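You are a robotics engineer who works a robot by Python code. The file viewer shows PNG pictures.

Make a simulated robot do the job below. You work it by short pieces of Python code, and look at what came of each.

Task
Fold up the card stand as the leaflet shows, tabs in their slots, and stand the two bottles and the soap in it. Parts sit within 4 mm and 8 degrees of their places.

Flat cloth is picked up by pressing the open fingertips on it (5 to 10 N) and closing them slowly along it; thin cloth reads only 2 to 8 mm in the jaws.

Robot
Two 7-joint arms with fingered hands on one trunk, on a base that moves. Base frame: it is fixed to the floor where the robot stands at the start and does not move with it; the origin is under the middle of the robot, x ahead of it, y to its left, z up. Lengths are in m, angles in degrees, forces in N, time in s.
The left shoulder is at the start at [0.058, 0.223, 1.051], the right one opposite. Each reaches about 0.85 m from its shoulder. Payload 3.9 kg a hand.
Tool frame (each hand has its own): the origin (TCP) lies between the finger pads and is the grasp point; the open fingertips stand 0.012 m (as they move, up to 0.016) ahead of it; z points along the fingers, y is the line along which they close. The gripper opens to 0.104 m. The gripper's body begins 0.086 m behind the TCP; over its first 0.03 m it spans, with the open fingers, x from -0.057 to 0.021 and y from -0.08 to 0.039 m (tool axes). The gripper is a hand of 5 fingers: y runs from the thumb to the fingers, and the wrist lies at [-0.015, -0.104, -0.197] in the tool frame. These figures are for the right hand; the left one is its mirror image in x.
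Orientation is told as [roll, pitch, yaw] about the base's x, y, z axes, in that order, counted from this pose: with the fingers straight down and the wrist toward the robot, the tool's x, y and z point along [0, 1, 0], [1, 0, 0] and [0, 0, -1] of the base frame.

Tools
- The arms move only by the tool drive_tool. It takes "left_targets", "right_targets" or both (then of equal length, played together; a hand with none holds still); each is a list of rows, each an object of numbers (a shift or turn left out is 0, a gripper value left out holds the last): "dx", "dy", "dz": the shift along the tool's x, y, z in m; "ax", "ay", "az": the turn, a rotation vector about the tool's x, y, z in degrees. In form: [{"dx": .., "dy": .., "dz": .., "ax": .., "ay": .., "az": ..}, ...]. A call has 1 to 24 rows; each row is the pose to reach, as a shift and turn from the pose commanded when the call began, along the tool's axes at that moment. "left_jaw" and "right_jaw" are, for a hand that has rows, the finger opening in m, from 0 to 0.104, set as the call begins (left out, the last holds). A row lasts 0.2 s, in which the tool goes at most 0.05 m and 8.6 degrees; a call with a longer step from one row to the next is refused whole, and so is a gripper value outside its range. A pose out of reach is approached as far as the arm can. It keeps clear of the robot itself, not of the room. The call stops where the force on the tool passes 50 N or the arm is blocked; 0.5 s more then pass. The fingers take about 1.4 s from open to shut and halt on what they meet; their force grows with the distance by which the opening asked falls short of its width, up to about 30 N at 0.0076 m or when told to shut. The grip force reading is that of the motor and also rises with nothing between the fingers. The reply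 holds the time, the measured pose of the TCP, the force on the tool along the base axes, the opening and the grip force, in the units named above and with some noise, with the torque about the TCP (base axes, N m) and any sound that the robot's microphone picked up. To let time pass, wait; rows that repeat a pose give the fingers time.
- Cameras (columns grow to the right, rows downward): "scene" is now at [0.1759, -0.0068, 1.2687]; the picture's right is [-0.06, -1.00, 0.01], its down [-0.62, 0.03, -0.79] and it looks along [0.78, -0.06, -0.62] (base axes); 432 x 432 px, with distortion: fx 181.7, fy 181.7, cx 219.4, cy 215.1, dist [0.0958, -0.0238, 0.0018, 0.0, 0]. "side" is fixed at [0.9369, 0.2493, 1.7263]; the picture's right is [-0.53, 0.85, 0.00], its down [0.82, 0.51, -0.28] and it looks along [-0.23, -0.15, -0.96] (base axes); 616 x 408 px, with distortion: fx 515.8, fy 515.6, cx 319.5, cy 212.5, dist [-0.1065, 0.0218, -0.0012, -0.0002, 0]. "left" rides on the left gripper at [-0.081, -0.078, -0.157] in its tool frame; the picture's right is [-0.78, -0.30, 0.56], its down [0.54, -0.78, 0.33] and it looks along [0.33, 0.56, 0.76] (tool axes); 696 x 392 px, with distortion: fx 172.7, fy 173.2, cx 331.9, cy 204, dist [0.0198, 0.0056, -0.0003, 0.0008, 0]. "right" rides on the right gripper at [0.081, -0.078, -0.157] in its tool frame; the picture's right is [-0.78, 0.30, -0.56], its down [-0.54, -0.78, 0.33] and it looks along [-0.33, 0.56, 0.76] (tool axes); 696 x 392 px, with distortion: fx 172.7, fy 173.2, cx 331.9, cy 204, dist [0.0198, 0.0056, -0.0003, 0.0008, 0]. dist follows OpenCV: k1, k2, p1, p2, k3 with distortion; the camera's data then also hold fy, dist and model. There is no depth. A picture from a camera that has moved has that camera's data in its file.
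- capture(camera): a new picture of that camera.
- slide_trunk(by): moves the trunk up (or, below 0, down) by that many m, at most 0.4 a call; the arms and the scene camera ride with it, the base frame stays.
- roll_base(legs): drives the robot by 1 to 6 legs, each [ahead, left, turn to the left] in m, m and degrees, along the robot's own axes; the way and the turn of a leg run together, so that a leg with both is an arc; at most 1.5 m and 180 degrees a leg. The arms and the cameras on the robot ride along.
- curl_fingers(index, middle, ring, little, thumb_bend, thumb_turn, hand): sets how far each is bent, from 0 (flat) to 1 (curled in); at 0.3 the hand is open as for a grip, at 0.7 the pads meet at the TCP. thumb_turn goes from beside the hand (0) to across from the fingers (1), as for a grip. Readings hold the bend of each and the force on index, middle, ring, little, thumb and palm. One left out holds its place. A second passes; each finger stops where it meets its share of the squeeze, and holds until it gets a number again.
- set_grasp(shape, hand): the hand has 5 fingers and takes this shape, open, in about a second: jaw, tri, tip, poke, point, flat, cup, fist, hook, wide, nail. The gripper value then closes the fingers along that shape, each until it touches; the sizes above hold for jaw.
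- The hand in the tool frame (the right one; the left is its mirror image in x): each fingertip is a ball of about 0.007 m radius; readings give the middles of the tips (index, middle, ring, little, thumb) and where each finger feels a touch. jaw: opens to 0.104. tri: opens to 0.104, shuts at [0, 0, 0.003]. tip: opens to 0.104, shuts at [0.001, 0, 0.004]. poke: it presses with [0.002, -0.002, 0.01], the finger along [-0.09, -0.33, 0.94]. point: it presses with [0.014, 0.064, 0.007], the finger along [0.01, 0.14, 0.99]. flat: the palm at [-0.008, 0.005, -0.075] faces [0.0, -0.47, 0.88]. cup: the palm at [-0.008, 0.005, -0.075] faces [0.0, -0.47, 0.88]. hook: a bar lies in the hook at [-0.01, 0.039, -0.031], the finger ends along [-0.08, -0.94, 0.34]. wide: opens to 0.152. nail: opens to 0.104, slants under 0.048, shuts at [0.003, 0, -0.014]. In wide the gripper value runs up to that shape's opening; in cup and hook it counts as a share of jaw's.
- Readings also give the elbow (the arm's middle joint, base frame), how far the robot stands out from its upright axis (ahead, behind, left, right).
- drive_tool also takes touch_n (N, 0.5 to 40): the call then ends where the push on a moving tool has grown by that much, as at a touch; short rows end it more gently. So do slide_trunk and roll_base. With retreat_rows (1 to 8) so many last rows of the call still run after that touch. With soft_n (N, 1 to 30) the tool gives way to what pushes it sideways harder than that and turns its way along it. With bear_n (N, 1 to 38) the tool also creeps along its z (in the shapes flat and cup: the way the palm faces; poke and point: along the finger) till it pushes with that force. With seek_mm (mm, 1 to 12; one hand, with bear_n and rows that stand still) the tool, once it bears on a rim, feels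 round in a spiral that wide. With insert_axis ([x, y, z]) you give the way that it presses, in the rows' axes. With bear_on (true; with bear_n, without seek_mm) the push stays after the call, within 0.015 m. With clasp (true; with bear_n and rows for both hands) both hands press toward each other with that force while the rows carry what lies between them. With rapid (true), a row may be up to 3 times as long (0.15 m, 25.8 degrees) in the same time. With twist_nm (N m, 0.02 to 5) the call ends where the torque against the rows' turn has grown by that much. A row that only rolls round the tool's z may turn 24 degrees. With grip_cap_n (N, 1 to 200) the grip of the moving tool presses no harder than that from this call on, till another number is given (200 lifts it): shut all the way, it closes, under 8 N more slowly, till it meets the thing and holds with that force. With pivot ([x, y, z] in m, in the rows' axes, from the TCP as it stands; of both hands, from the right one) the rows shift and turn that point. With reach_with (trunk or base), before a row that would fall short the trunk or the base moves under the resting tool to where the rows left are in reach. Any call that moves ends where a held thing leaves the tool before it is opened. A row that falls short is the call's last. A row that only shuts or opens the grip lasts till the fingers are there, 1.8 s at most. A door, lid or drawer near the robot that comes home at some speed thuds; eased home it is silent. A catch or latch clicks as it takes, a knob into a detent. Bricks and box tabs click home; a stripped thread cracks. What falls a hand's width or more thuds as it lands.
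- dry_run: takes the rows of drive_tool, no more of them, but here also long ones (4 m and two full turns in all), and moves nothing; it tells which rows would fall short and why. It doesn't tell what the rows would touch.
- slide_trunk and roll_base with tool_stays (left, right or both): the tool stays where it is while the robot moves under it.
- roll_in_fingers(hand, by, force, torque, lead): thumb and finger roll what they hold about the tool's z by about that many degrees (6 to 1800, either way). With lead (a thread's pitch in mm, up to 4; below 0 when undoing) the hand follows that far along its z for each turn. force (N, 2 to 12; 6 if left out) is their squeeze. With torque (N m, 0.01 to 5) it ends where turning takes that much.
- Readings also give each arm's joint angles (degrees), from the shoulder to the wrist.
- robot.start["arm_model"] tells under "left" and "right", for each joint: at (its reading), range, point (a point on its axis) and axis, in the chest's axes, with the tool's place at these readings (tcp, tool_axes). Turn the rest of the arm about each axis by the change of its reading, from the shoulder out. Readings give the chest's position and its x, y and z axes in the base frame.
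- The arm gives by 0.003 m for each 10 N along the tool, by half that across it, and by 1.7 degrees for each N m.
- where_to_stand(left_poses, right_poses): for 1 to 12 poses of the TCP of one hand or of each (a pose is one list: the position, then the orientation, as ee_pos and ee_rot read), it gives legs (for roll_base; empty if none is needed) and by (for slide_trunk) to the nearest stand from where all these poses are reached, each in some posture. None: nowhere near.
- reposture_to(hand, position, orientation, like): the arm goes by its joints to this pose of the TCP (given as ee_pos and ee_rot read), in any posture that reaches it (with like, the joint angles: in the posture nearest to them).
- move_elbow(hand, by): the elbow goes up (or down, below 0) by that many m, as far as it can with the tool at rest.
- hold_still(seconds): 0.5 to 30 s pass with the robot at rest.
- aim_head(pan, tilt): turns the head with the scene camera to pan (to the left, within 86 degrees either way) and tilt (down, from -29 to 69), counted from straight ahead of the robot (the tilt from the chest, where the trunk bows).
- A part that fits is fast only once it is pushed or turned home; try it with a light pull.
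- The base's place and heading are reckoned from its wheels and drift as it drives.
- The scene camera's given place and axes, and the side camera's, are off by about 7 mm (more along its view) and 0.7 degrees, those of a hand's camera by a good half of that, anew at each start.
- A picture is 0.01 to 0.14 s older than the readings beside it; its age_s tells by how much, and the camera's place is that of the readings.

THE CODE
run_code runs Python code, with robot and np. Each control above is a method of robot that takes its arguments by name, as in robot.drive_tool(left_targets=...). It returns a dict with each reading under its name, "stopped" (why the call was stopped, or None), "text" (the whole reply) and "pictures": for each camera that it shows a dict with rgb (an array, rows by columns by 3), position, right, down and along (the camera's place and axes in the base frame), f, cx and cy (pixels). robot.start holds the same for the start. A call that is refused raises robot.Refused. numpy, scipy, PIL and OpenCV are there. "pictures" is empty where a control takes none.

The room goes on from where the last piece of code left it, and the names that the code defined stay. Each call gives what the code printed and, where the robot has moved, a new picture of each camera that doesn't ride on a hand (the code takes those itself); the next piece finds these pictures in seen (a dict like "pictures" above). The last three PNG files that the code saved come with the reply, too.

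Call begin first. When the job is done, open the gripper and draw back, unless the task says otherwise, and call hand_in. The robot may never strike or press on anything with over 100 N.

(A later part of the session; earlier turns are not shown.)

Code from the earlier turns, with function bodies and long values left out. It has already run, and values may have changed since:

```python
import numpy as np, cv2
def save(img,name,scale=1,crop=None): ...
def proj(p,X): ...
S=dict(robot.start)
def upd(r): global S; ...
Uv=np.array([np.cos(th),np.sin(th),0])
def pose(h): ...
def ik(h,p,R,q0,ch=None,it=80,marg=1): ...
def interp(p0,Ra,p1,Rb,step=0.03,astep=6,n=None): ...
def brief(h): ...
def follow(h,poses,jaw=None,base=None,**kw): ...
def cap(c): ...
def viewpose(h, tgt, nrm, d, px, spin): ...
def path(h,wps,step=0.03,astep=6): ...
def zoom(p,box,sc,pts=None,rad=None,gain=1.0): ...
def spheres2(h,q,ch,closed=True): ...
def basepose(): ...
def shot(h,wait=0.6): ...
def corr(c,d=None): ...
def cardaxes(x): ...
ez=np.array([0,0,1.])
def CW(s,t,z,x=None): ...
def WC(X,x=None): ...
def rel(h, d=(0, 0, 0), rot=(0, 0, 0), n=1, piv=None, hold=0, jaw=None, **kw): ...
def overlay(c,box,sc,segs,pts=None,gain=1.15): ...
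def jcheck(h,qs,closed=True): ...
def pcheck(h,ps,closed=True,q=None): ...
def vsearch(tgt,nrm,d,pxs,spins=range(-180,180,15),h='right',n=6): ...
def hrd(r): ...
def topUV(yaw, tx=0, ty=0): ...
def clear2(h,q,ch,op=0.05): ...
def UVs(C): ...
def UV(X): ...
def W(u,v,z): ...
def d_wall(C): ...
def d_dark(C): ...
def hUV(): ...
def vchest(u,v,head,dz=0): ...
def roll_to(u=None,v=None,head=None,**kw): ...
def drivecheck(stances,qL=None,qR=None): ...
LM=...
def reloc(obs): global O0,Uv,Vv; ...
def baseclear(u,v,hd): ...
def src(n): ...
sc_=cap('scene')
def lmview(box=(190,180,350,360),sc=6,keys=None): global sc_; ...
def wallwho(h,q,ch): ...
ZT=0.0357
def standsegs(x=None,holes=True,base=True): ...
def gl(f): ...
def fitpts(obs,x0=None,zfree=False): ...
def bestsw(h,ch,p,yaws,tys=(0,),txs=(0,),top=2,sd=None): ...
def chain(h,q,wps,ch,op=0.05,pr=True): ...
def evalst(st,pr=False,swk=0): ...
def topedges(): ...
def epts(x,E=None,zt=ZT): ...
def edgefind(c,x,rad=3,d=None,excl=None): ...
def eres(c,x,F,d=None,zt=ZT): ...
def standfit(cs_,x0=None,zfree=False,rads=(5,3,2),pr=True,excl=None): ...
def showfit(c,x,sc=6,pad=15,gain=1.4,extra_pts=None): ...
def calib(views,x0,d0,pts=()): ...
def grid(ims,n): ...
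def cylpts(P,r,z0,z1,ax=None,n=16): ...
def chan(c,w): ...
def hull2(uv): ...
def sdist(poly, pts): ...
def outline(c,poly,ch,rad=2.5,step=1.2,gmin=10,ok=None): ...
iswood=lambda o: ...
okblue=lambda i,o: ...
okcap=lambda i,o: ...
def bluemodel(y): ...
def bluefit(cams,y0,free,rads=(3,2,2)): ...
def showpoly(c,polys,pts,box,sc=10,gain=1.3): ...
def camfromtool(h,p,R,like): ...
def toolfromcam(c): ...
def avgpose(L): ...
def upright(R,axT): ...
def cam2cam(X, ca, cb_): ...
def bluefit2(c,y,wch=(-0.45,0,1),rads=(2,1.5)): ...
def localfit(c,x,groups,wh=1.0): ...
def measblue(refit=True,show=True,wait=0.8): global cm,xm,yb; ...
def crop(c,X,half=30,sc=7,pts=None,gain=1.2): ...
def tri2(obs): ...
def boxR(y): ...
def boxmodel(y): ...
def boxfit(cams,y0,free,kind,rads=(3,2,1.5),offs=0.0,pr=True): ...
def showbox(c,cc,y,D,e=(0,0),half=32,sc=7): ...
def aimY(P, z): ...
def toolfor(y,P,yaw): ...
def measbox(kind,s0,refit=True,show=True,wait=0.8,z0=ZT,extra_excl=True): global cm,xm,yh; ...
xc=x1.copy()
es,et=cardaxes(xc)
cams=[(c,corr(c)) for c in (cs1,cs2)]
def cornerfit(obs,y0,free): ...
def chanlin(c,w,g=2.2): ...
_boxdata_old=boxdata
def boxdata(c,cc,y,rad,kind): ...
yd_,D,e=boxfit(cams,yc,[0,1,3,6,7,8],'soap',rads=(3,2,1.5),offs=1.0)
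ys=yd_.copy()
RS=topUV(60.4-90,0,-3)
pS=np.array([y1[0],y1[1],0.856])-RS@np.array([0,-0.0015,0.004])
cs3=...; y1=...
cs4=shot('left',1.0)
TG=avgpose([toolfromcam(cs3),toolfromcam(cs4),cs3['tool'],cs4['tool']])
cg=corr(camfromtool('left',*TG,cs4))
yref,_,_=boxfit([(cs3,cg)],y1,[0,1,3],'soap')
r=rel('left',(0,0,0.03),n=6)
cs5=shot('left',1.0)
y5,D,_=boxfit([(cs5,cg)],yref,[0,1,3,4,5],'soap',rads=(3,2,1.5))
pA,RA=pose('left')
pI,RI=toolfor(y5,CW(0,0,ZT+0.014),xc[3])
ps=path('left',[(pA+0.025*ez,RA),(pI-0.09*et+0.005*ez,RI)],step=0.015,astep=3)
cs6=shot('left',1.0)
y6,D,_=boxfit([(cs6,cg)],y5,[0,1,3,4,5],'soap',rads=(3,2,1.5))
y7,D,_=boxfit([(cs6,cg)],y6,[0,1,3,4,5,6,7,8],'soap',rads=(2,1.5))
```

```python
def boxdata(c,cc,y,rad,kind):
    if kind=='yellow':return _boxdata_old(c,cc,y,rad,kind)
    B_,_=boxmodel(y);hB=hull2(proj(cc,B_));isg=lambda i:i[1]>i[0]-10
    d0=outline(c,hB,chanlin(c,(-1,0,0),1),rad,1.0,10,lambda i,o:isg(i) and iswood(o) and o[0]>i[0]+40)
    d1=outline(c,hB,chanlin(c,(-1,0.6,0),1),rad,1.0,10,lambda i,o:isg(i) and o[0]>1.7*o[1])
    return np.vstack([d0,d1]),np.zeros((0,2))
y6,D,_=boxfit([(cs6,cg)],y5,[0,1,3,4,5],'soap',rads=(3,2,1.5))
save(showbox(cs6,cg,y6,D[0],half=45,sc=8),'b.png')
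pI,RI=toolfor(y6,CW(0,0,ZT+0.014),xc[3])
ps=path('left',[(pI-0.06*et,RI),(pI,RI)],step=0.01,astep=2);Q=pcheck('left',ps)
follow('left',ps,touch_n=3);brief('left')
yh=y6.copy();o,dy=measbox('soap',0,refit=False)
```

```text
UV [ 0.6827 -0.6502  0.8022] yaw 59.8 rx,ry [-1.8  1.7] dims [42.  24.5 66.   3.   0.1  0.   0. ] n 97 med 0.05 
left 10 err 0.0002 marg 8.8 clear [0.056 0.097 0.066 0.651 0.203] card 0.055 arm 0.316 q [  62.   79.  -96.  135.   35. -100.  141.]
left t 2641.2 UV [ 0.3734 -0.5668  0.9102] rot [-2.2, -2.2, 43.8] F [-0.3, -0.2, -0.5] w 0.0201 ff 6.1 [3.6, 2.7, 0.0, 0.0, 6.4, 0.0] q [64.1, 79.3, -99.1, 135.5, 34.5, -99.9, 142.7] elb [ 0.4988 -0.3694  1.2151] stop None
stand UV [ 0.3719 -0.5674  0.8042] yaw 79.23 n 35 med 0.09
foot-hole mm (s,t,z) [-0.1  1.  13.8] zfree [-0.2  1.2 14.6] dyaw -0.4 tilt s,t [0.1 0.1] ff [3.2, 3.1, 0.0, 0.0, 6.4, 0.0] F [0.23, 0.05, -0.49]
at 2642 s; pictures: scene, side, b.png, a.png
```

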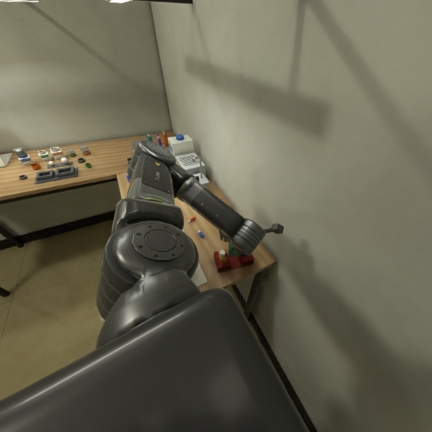

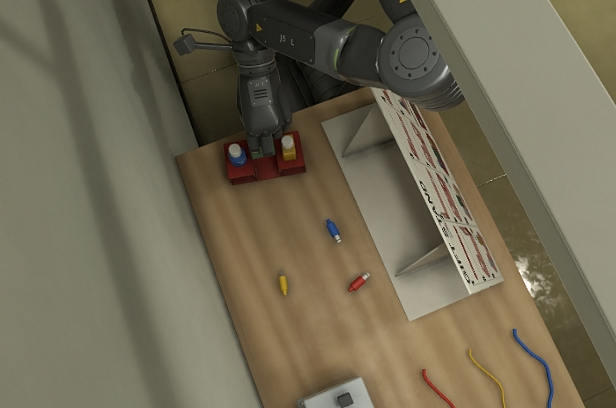

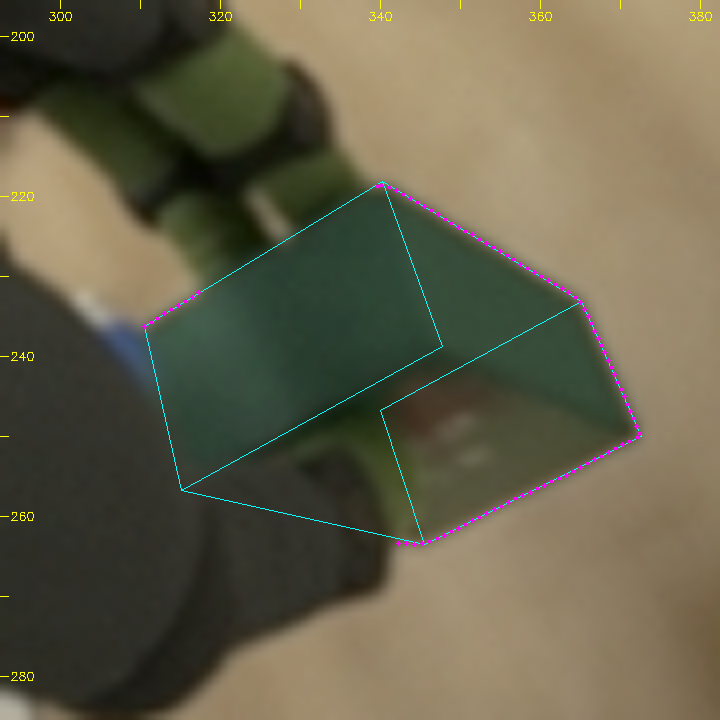

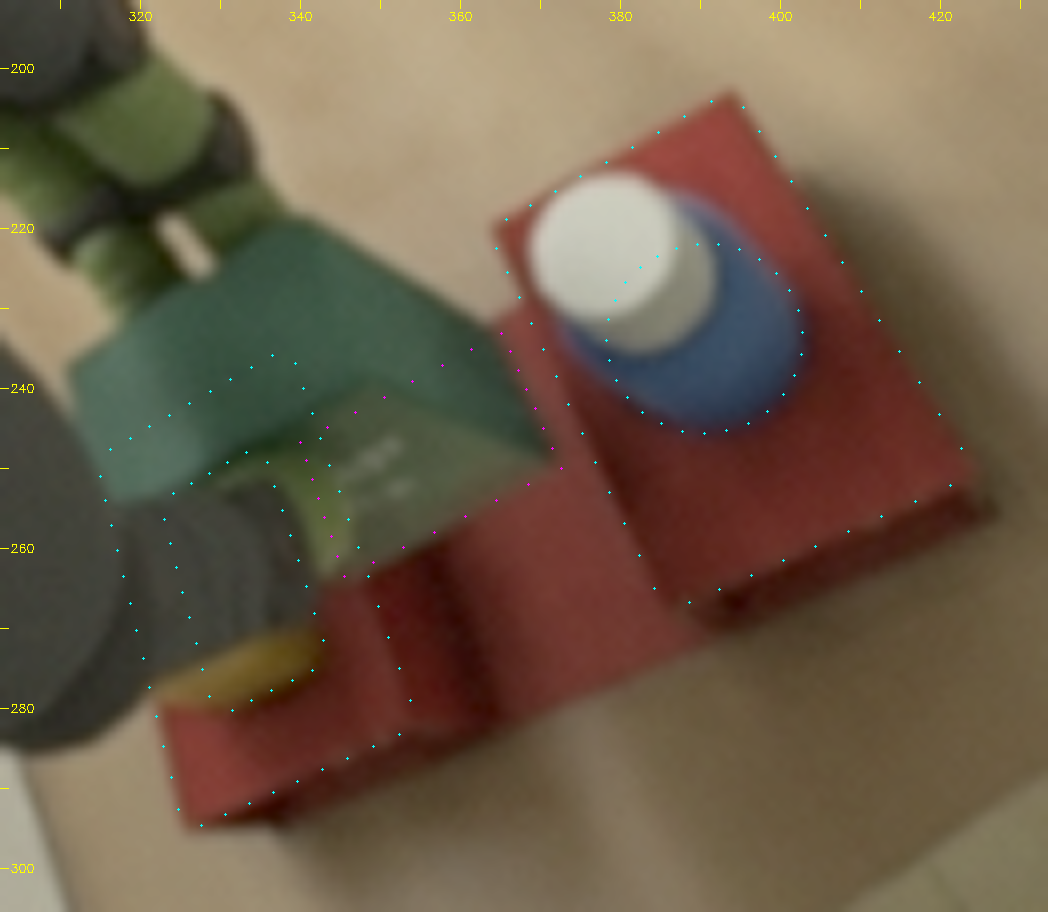

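```python
r=rel('left',(-0.0003-o[0])*es+(0-o[1])*et+(0.003-o[2])*ez,n=6,hold=1,touch_n=2)
o,dy=measbox('soap',0,refit=False);print(clear2('left',S['left_joint angles'],None).round(3))
```

```text
stand UV [ 0.3725 -0.5674  0.8042] yaw 79.26 n 33 med 0.14
foot-hole mm (s,t,z) [-0.3 -0.6  1.6] zfree [-0.4 -0.2  3.3] dyaw -0.3 tilt s,t [0.1 0. ] ff [2.9, 3.2, 0.0, 0.1, 6.2, 0.1] F [0.13, 0.22, -0.9]
[0.051 0.087 0.078 0.202]
at 2645 s; pictures: scene, side, a.png
```

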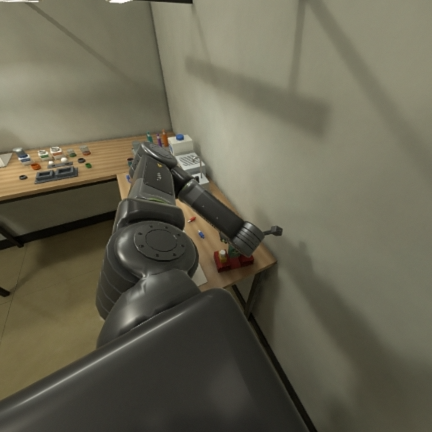

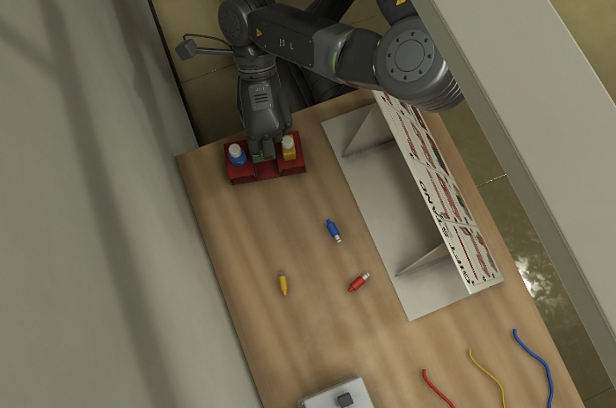

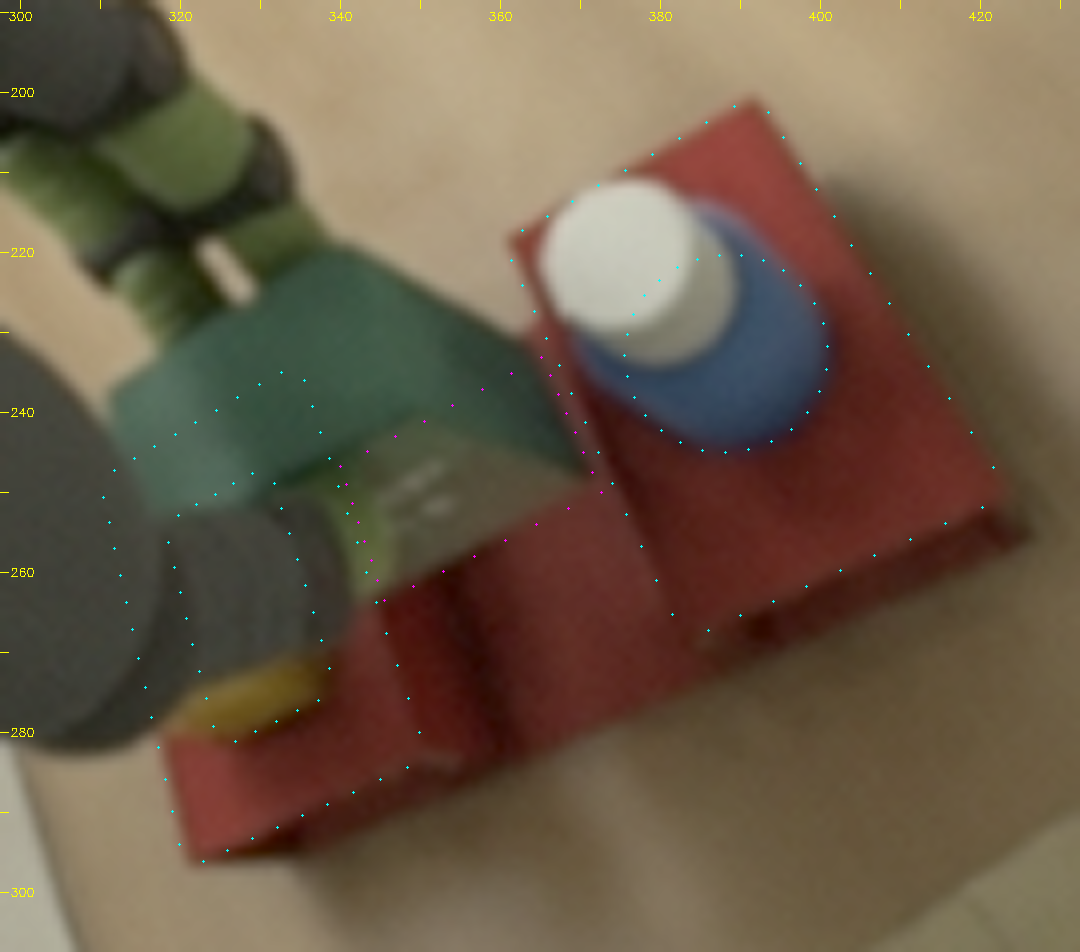

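```python
r=rel('left',-0.010*ez-0.0004*es+0.0008*et,n=10,touch_n=2);print(hrd(r));brief('left')
if not r['stopped']:
    r=rel('left',-0.018*ez,n=9,touch_n=2);print(hrd(r));brief('left')
o,dy=measbox('soap',0,refit=False,z0=0);print(clear2('left',S['left_joint angles'],None,0.03).round(3))
```

```text
[]
left t 2647.1 UV [ 0.3726 -0.5681  0.8893] rot [-2.2, -2.2, 43.8] F [0.0, 0.4, -1.5] w 0.0189 ff 6.2 [3.1, 3.1, 0.0, 0.1, 6.2, 0.0] q [61.7, 77.5, -100.2, 132.9, 32.2, -97.9, 144.2] elb [ 0.4963 -0.3781  1.2049] stop None
[]
left t 2649.4 UV [ 0.3734 -0.5684  0.8716] rot [-2.2, -2.2, 43.8] F [0.7, -0.7, -0.1] w 0.0189 ff 6.1 [3.2, 3.0, 0.0, 0.1, 6.3, 0.0] q [59.5, 75.9, -101.1, 130.5, 30.3, -96.3, 145.7] elb [ 0.4968 -0.3818  1.1993] stop None
stand UV [ 0.372  -0.5671  0.8042] yaw 79.2 n 21 med 0.11
foot-hole mm (s,t,z) [-1.1  0.4  9.3] zfree [-1.2  0.7 10.2] dyaw -0.3 tilt s,t [0.1 0. ] ff [3.4, 2.6, 0.0, 0.0, 6.1, 0.1] F [0.0, 0.34, -0.6]
[0.039 0.059 0.077 0.202]
at 2650 s; pictures: scene, side, a.png
```

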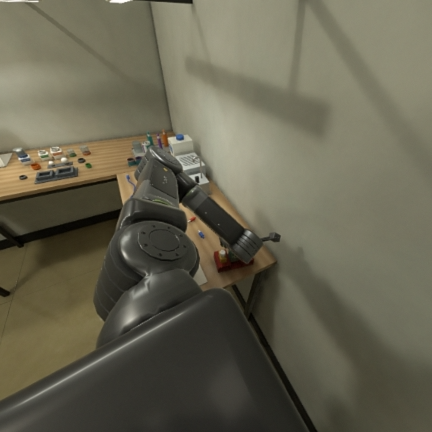

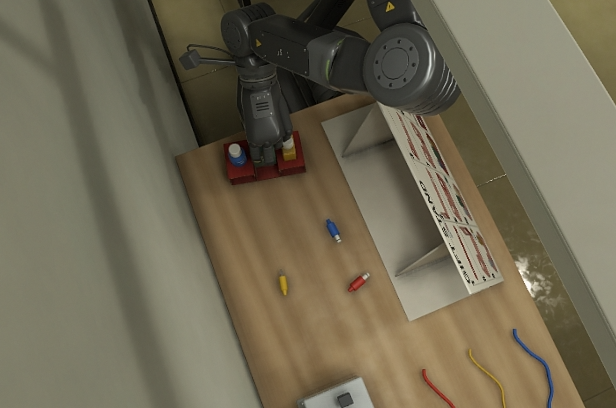

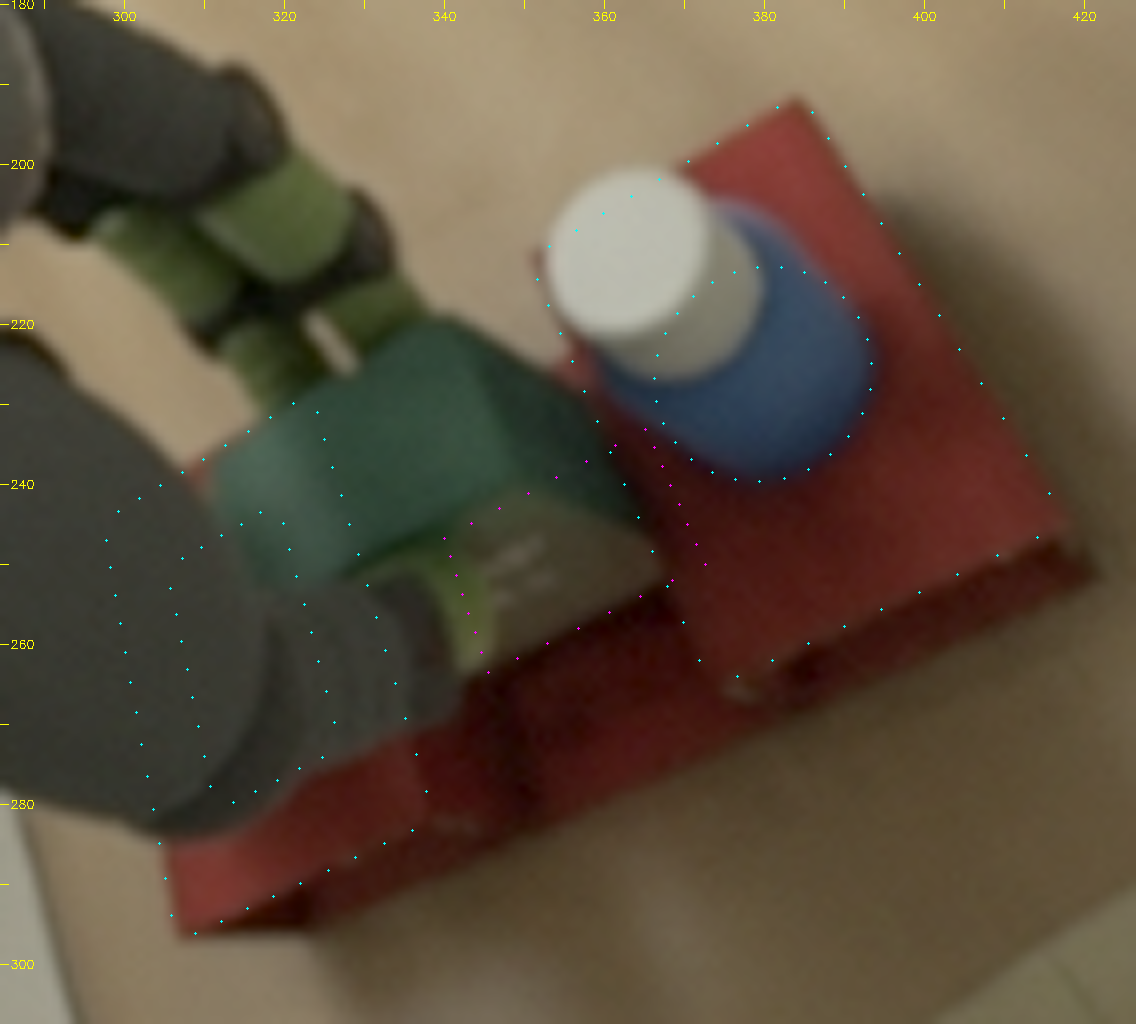

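```python
r=rel('left',-0.004*ez+0.0008*es,n=4,touch_n=2)
r=rel('left',-0.009*ez,n=12,touch_n=1.5);print(hrd(r));brief('left')
o,dy=measbox('soap',0,refit=False,z0=0)
```

```text
STOP stopped in row 11 (left hand): the force on the tool changed by as much as was asked; the commanded pose now lies on the row's line, as far along as the tool got
[]
left t 2653.9 UV [ 0.3721 -0.5685  0.8622] rot [-2.2, -2.2, 43.7] F [0.2, -0.1, 0.2] w 0.0191 ff 6.1 [3.3, 2.9, 0.0, 0.1, 6.3, 0.0] q [58.2, 75.1, -101.4, 129.3, 29.2, -95.3, 146.4] elb [ 0.493  -0.3854  1.1963] stop stopped in row 11 (left hand): the force on the tool changed by as much as was asked; the commanded pose now lies on the row's line, as far along as the tool got
stand UV [ 0.3723 -0.5671  0.8042] yaw 79.17 n 32 med 0.17
foot-hole mm (s,t,z) [0.1 1.2 0.8] zfree [0.1 1.  0.2] dyaw -0.3 tilt s,t [0.2 0.1] ff [3.2, 3.1, 0.0, 0.0, 6.2, 0.0] F [0.05, -0.19, -0.01]
at 2655 s; pictures: scene, side, a.png
```

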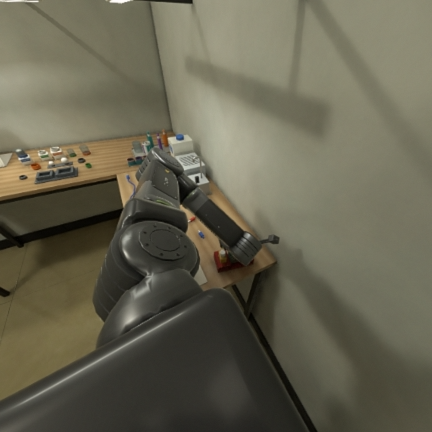

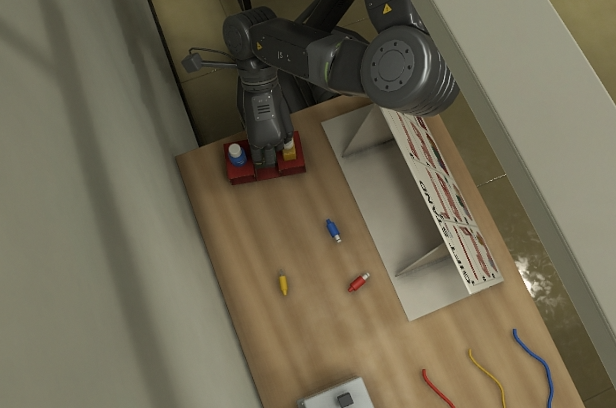

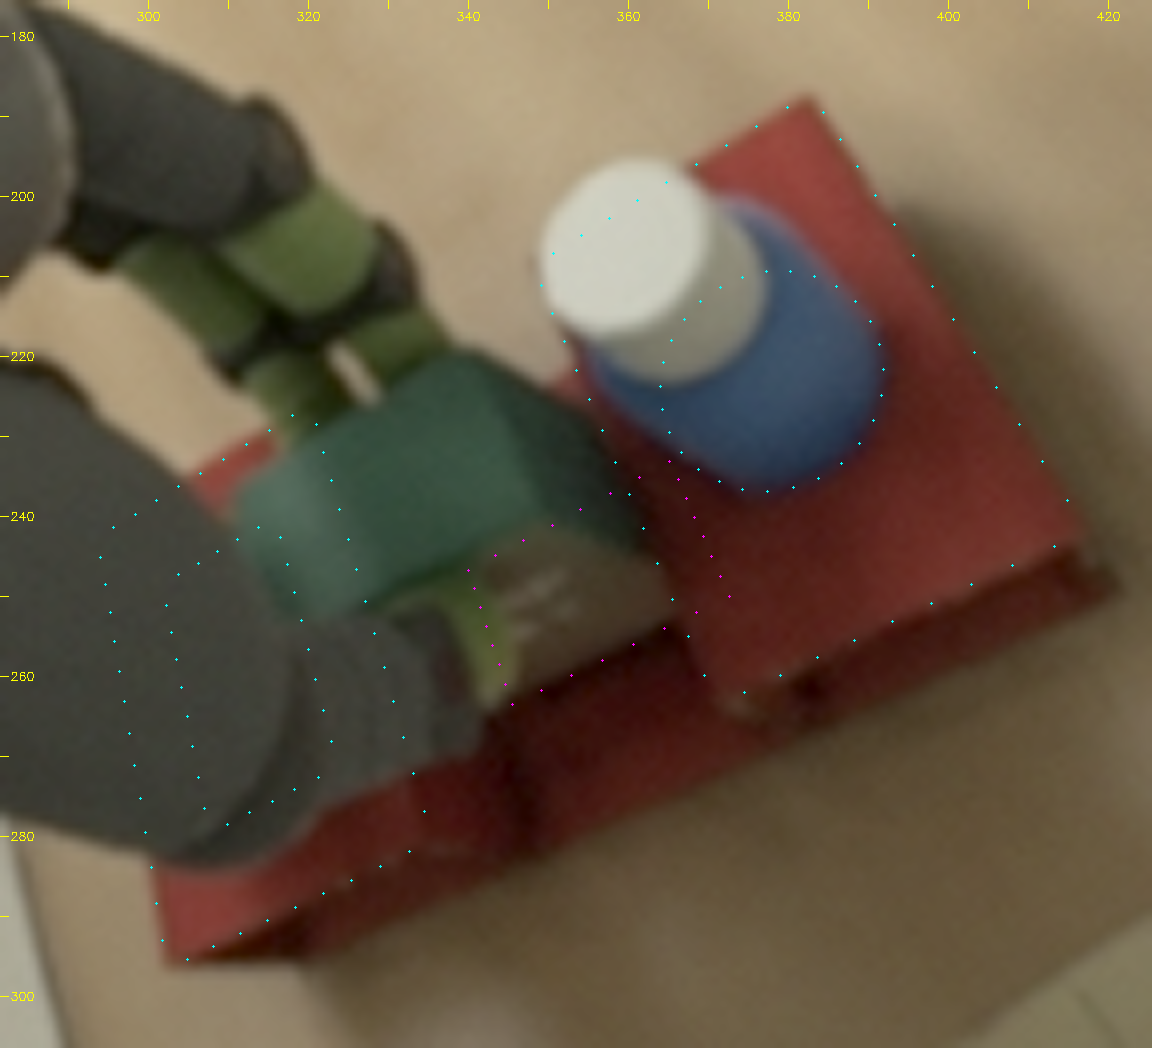

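```python
r=rel('left',n=1,hold=4,jaw=0.05);print(hrd(r));brief('left')
r=rel('left',(0,0,0.06),n=12,touch_n=3);print(hrd(r));brief('left')
pA,RA=pose('left')
ps=path('left',[(W(0.45,-0.57,0.93),topUV(-15))],step=0.015,astep=3);Q=pcheck('left',ps,closed=False)
follow('left',ps)
cf1=shot('left',1.0)
x1=standfit(cf1,xc,rads=(4,2.5,2))
def itempts(x):
    sp=[CW(a*.021,b*.01225,0.066,x) for a,b in((1,1),(1,-1),(-1,-1),(-1,1))]
    return np.vstack([cylpts(CW(-.048,0,0,x),0.0113,0.0815,0.0815),cylpts(CW(.048,0,0,x),0.0103,0.0763,0.0763)]+[np.linspace(sp[i],sp[(i+1)%4],8) for i in range(4)])
save(showfit(cf1,x1,7,25,1.5,itempts(x1)),'a.png')
```

```text
[]
left t 2656.9 UV [ 0.3722 -0.5671  0.8618] rot [-2.2, -2.2, 43.7] F [-0.4, 0.3, 1.5] w 0.0506 ff 0.1 [0.0, 0.1, 0.1, 0.1, 0.0, 0.0] q [58.2, 75.1, -101.5, 129.4, 29.2, -95.5, 146.5] elb [ 0.493  -0.3854  1.1963] stop None
[]
left t 2659.7 UV [ 0.3737 -0.5666  0.9213] rot [-2.2, -2.2, 43.7] F [-0.3, 0.0, -0.2] w 0.0506 ff 0.1 [0.0, 0.0, 0.0, 0.1, 0.1, 0.1] q [63.0, 80.3, -95.8, 136.7, 35.6, -101.1, 141.3] elb [ 0.4994 -0.368   1.2188] stop None
left 6 err 0.0 marg 8.5 clear [0.062 0.109 0.075 0.663 0.214] card 0.066 arm 0.316 q [ 65.  93. -94. 129.  38. -85. 122.]
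stand UV [ 0.3717 -0.5672  0.8042] yaw 79.1 n 61 med 0.37
at 2662 s; pictures: scene, side, a.png
```

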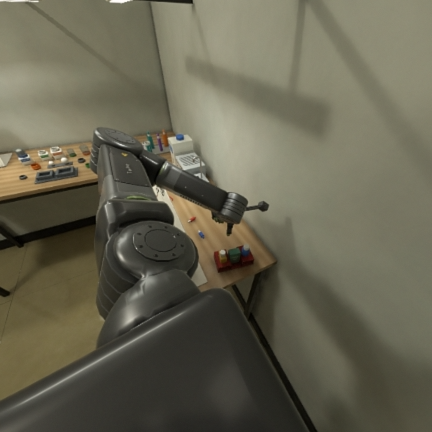

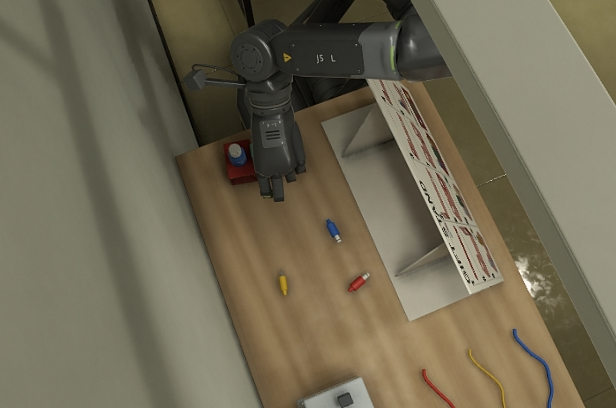

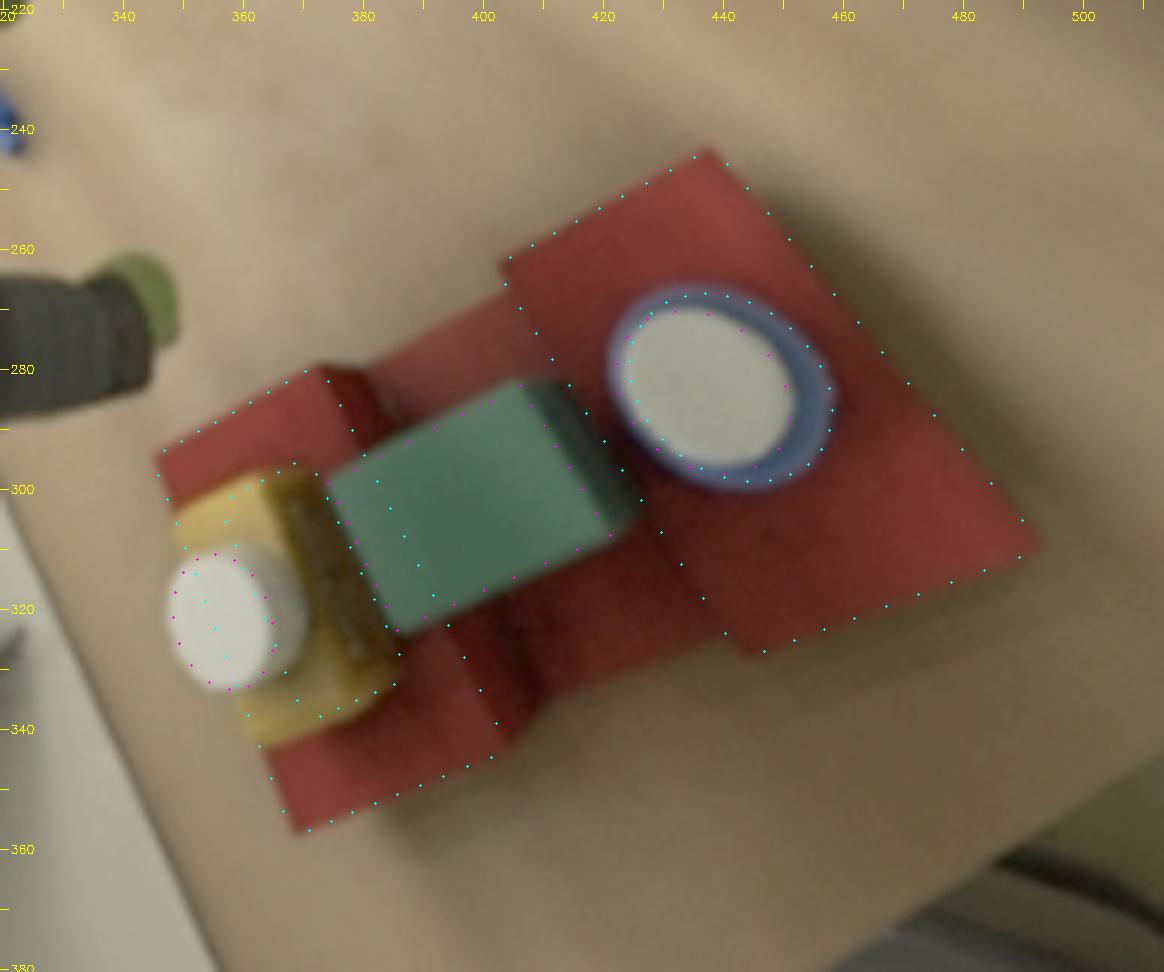

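```python
xc=x1.copy();es,et=cardaxes(xc)
ps=path('left',[(W(0.49,-0.57,1.0),topUV(-20)),(W(0.50,-0.565,1.16),topUV(-20))],step=0.02,astep=4);Q=pcheck('left',ps,closed=False)
follow('left',ps);brief('left')
sdn=cap('side');sdn['hand']='scene';save(zoom(sdn,(210,115,320,200),10,None,None,1.4),'a.png')
tgt=CW(0,0.036,0.025);nrm=et*np.cos(np.radians(15))+ez*np.sin(np.radians(15))
brief('right')
for d in (0.2,0.26):
    print(d);vsearch(tgt,nrm,d,[(230,200),(200,260),(260,130),(330,100),(400,120)],n=5)
```

```text
left 14 err 0.0 marg 10.3 clear [0.053 0.13  0.078 0.663 0.282] card 0.089 arm 0.316 q [  82.  103.  -61.  126.   66. -105.   83.]
left t 2665.5 UV [ 0.5001 -0.5656  1.1596] rot [0.1, 0.1, 34.9] F [-0.8, 0.5, 0.0] w 0.0506 ff 0.1 [0.1, 0.0, 0.1, 0.0, 0.1, 0.0] q [83.4, 102.8, -62.7, 125.7, 65.3, -105.1, 83.3] elb [ 0.4997 -0.25    1.2688] stop None
right t 2665.5 UV [-0.2606 -0.4932  0.8308] rot [-33.8, -0.6, 23.6] F [0.2, -0.3, -0.2] w 0.0124 ff 0.1 [0.1, 0.0, 0.0, 0.0, 0.1, 0.0] q [-57.9, 19.1, 1.1, 139.3, 22.0, -32.1, -61.8] elb [-0.3785 -0.0714  1.0726] stop None
0.2
(69, (400, 120), 75, [0.144, 0.019, 0.034, 0.266, 0.016], np.float64(0.017), np.float64(0.226), [32.0, -20.0, -83.0, 67.0, -16.0, -51.0, -44.0], [-0.126, 0.082, 0.058])
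(80, (230, 200), 75, [0.139, 0.096, 0.085, 0.208, 0.023], np.float64(0.073), np.float64(0.233), [26.0, -11.0, -68.0, 73.0, 103.0, -21.0, -140.0], [-0.04, 0.046, 0.128])
(89, (230, 200), 90, [0.107, 0.115, 0.091, 0.299, 0.099], np.float64(0.079), np.float64(0.231), [57.0, -10.0, -108.0, 76.0, 79.0, 14.0, -90.0], [-0.014, 0.044, 0.135])
(96, (200, 260), 105, [0.106, 0.112, 0.095, 0.219, 0.013], np.float64(0.094), np.float64(0.23), [25.0, -13.0, -64.0, 68.0, 116.0, -41.0, -153.0], [0.008, 0.049, 0.148])
(99, (230, 200), 105, [0.08, 0.122, 0.12, 0.26, 0.08], np.float64(0.078), np.float64(0.23), [47.0, -9.0, -98.0, 79.0, 70.0, 0.0, -106.0], [0.014, 0.044, 0.135])
0.26
(65, (260, 130), 75, [0.195, 0.134, 0.059, 0.161, 0.014], np.float64(0.107), np.float64(0.246), [11.0, -5.0, -57.0, 94.0, 31.0, -23.0, -88.0], [-0.093, 0.121, 0.131])
(67, (230, 200), 30, [0.227, 0.085, 0.053, 0.169, 0.012], np.float64(0.083), np.float64(0.31), [11.0, -7.0, -46.0, 77.0, 100.0, -28.0, -109.0], [-0.097, 0.119, 0.089])
(69, (230, 200), 45, [0.211, 0.095, 0.079, 0.163, 0.035], np.float64(0.091), np.float64(0.301), [16.0, -4.0, -54.0, 81.0, 101.0, -25.0, -117.0], [-0.083, 0.113, 0.112])
(73, (230, 200), 60, [0.178, 0.109, 0.084, 0.162, 0.056], np.float64(0.101), np.float64(0.281), [22.0, -1.0, -64.0, 85.0, 101.0, -20.0, -123.0], [-0.064, 0.108, 0.13])
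(76, (260, 130), 90, [0.164, 0.145, 0.076, 0.157, 0.017], np.float64(0.119), np.float64(0.229), [13.0, -3.0, -63.0, 96.0, 25.0, -21.0, -93.0], [-0.069, 0.116, 0.151])
at 2666 s; pictures: scene, side, a.png
```

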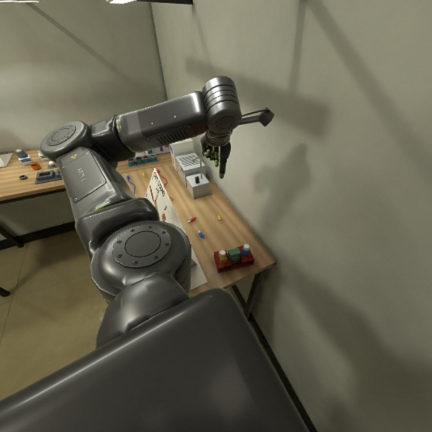

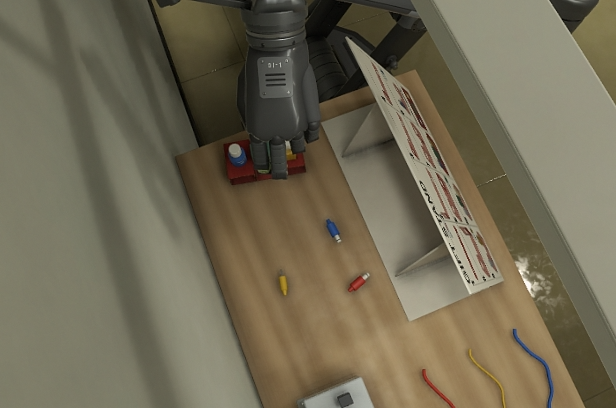

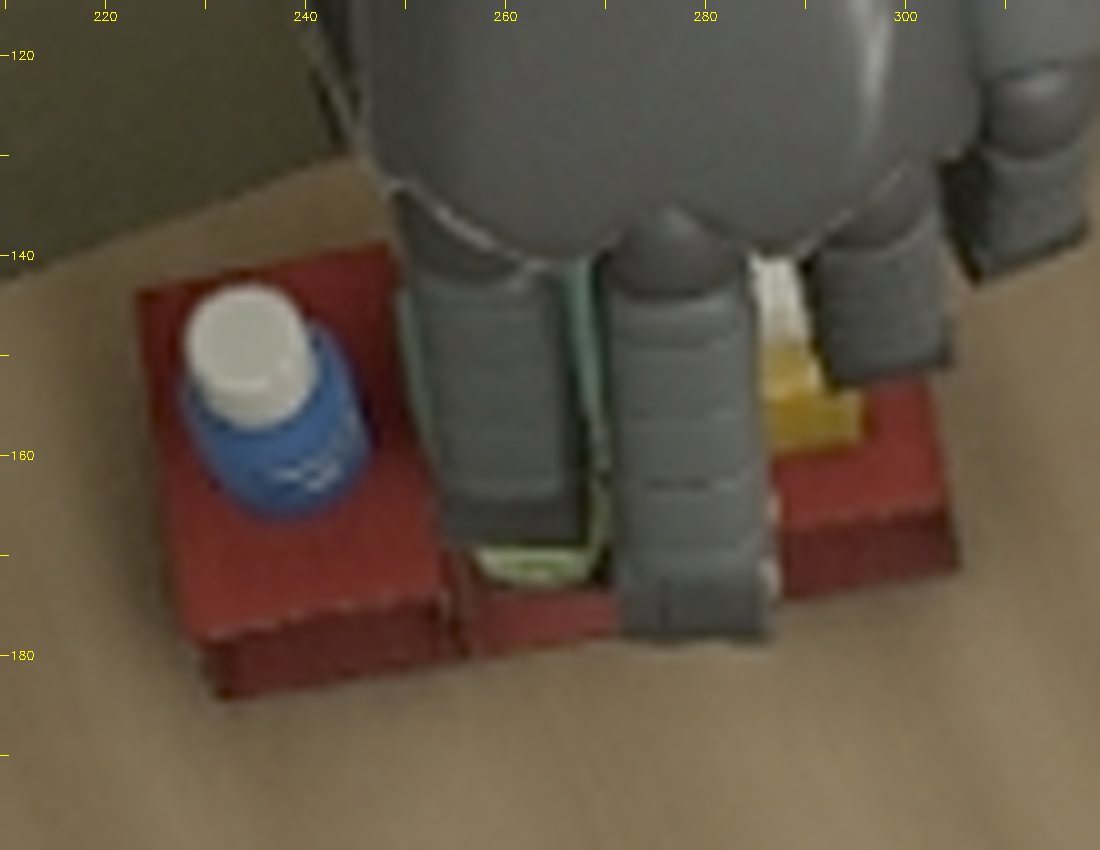

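```python
drivecheck([(-0.04,-0.18,hUV()),(-0.04,-0.18,-27)])
roll_to(-0.04,-0.18,touch_n=25)
drivecheck([(*UV(basepose()[0])[:2],-27)])
roll_to(head=-27,touch_n=25)
upd(robot.aim_head(pan=0,tilt=45))
lmview(box=(150,180,330,380),sc=5)
sdn=cap('side');sdn['hand']='scene';save(zoom(sdn,(210,115,320,200),10,None,None,1.4),'b.png')
```

```text
[ -0.04  -0.18 -88.38] base [0.028 0.2   0.032 0.363 0.117] L [0.052 0.298 0.09  0.664] R [0.516 0.469 0.183 0.072]
[ -0.04  -0.18 -27.  ] base [0.031 0.296 0.089 0.363 0.246] L [0.06  0.301 0.218 0.583] R [0.251 0.205 0.234 0.074]
roll [-0.129  0.007  0.   ] None [-0.039 -0.177  0.   ] -88.7 t 2668.6 []
[ -0.04  -0.18 -27.  ] base [0.03  0.298 0.091 0.361 0.249] L [0.061 0.299 0.219 0.584] R [0.246 0.2   0.237 0.075]
roll [ 0.    0.   61.68] None [-0.037 -0.177  0.   ] -26.7 t 2677.5 []
{'farcorner': [301.2, 247.3], 'nearcorner': [186.8, 304.6], 'leafTL': [232.9, 225.8], 'leafBL': [193.3, 287.8], 'plate': [238.2, 265.5], 'leg': [203.5, 346.9], 'leg2': [263.5, 310.4], 'blue': [251.4, 194.6]}
at 2679 s; pictures: scene, side, a.png, b.png
```

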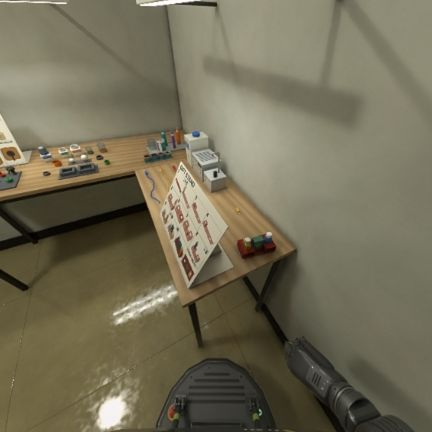

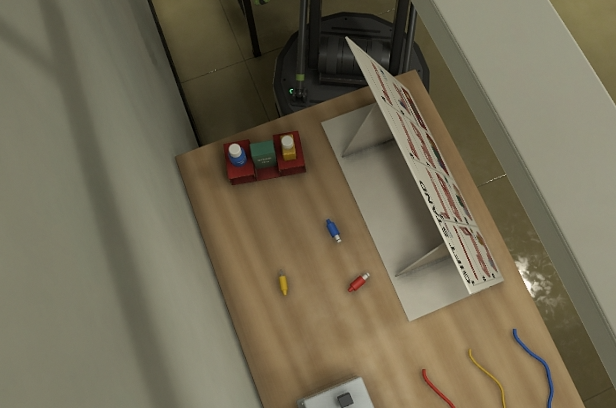

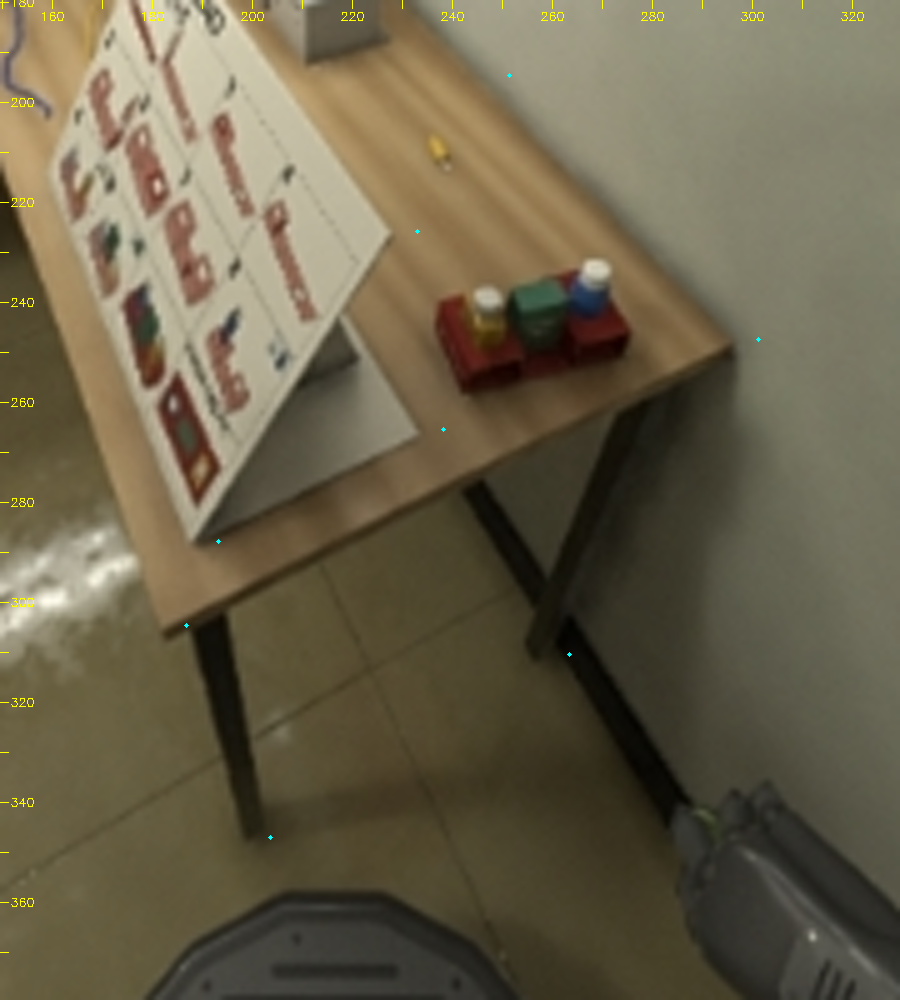

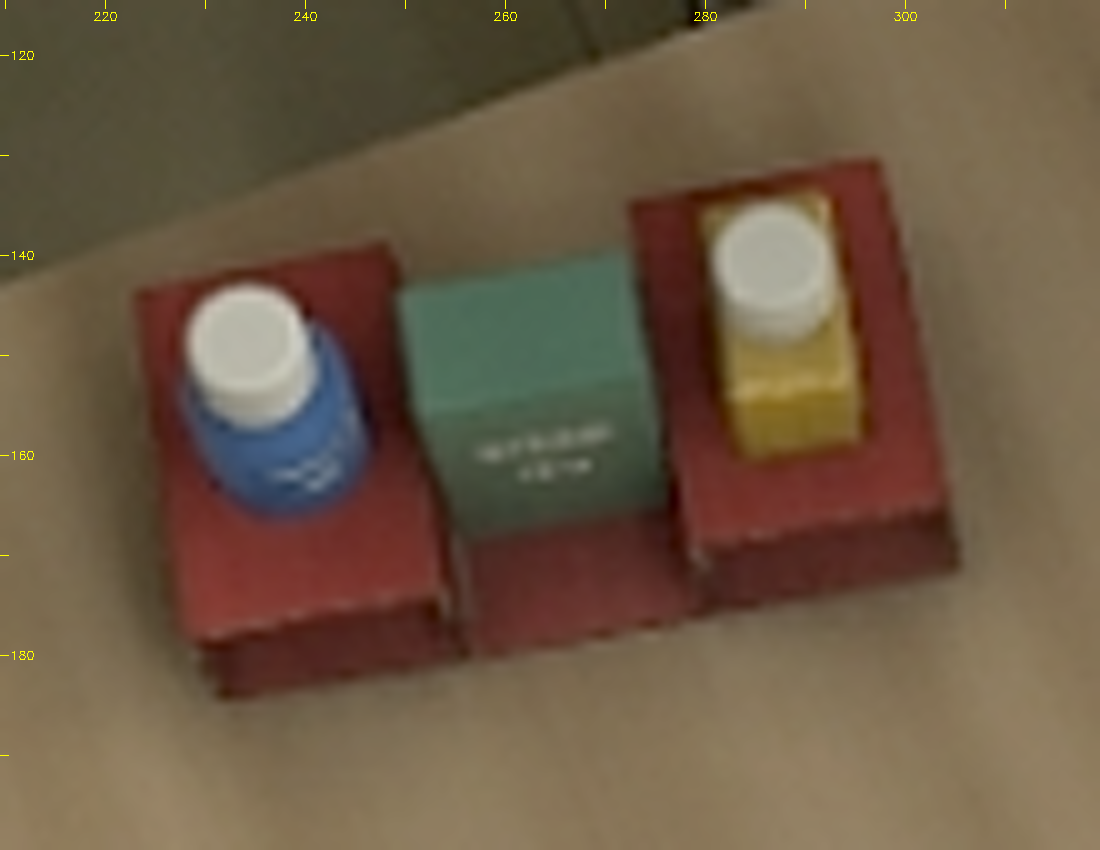

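```python
reloc([(sc_,LM['nearcorner'],(182.3,306.3)),(sc_,LM['leafTL'],(227.7,226.5)),(sc_,LM['leafBL'],(188.3,287.5)),(sc_,LM['plate'],(233,266.7)),(sc_,LM['farcorner'],(296.3,248.7))])
aU=np.arctan2(Uv[1],Uv[0]);xc=np.r_[W(0.373,-0.578,0.803),aU+np.radians(79.5)];es,et=cardaxes(xc)
tgt=CW(0,0.036,0.022);nrm=et*np.cos(np.radians(15))+ez*np.sin(np.radians(15))
pv,Rv=viewpose('right',tgt,nrm,0.18,(230,200),90);print(WC(pv).round(3),UV(pv).round(3))
qv,e=ik('right',pv-0.15*Uv,Rv,np.array([-28,47,-11,123,27,1,-63.]),None,marg=3);print(qv.round(),e)
ps2=jcheck('right',[qv]);ps3=interp(pv-0.15*Uv,Rv,pv,Rv,0.02,5)
Q=pcheck('right',ps2+ps3)
itemsP=np.vstack([itempts(xc),CW(0,0,0.04)[None]])
print('gap to items',min((np.linalg.norm(C[:,None]-itemsP[None],axis=2).min(1)-r_).min() for C,r_ in [spheres2('right',q,None) for q in Q]).round(3))
```

```text
[-0.011   0.0137  0.0183] [-0.8 -0.6 -0.7  0.1  0.1  1.2  0.9 -0.5  0.9 -0.9]
[-0.014  0.025  0.127] [ 0.346 -0.587  0.93 ]
[-26.  48. -11. 119.  27.   9. -63.] 3.8388184892401586e-05
right 7 clear [0.164 0.121 0.089 0.214 0.101] card 0.146 arm 0.316
  tcp [[0.05, -0.49, 0.84], [0.08, -0.5, 0.85], [0.11, -0.52, 0.86], [0.13, -0.53, 0.87], [0.16, -0.55, 0.89], [0.18, -0.57, 0.91], [0.2, -0.59, 0.93]]
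right 15 err 0.0001 marg 7.6 clear [0.118 0.106 0.089 0.212 0.101] card 0.07 arm 0.316 q [  6.  36. -29. 102.  31.  -3. -67.]
gap to items 0.041
at 2679 s; pictures: none, as the robot has not moved
```

```python
follow('right',ps2);follow('right',ps3,touch_n=4);brief('right')
c5=shot('right',1.0)
save(np.ascontiguousarray(np.rot90(zoom(c5,(140,80,340,320),5,None,None,1.6))),'b.png')
save(overlay(c5,np.array([140,80,340,320]),4,standsegs(holes=False),gain=1.6),'a.png')
```

```text
right t 2688.7 UV [ 0.3458 -0.59    0.93  ] rot [-75.6, -12.5, 108.4] F [0.6, -0.1, -0.4] w 0.0124 ff 0.1 [0.1, 0.0, 0.0, 0.1, 0.0, 0.1] q [5.6, 35.9, -28.1, 103.1, 24.9, -3.6, -62.1] elb [-0.1764 -0.5797  0.9886] stop None
at 2690 s; pictures: scene, side, b.png, a.png
```

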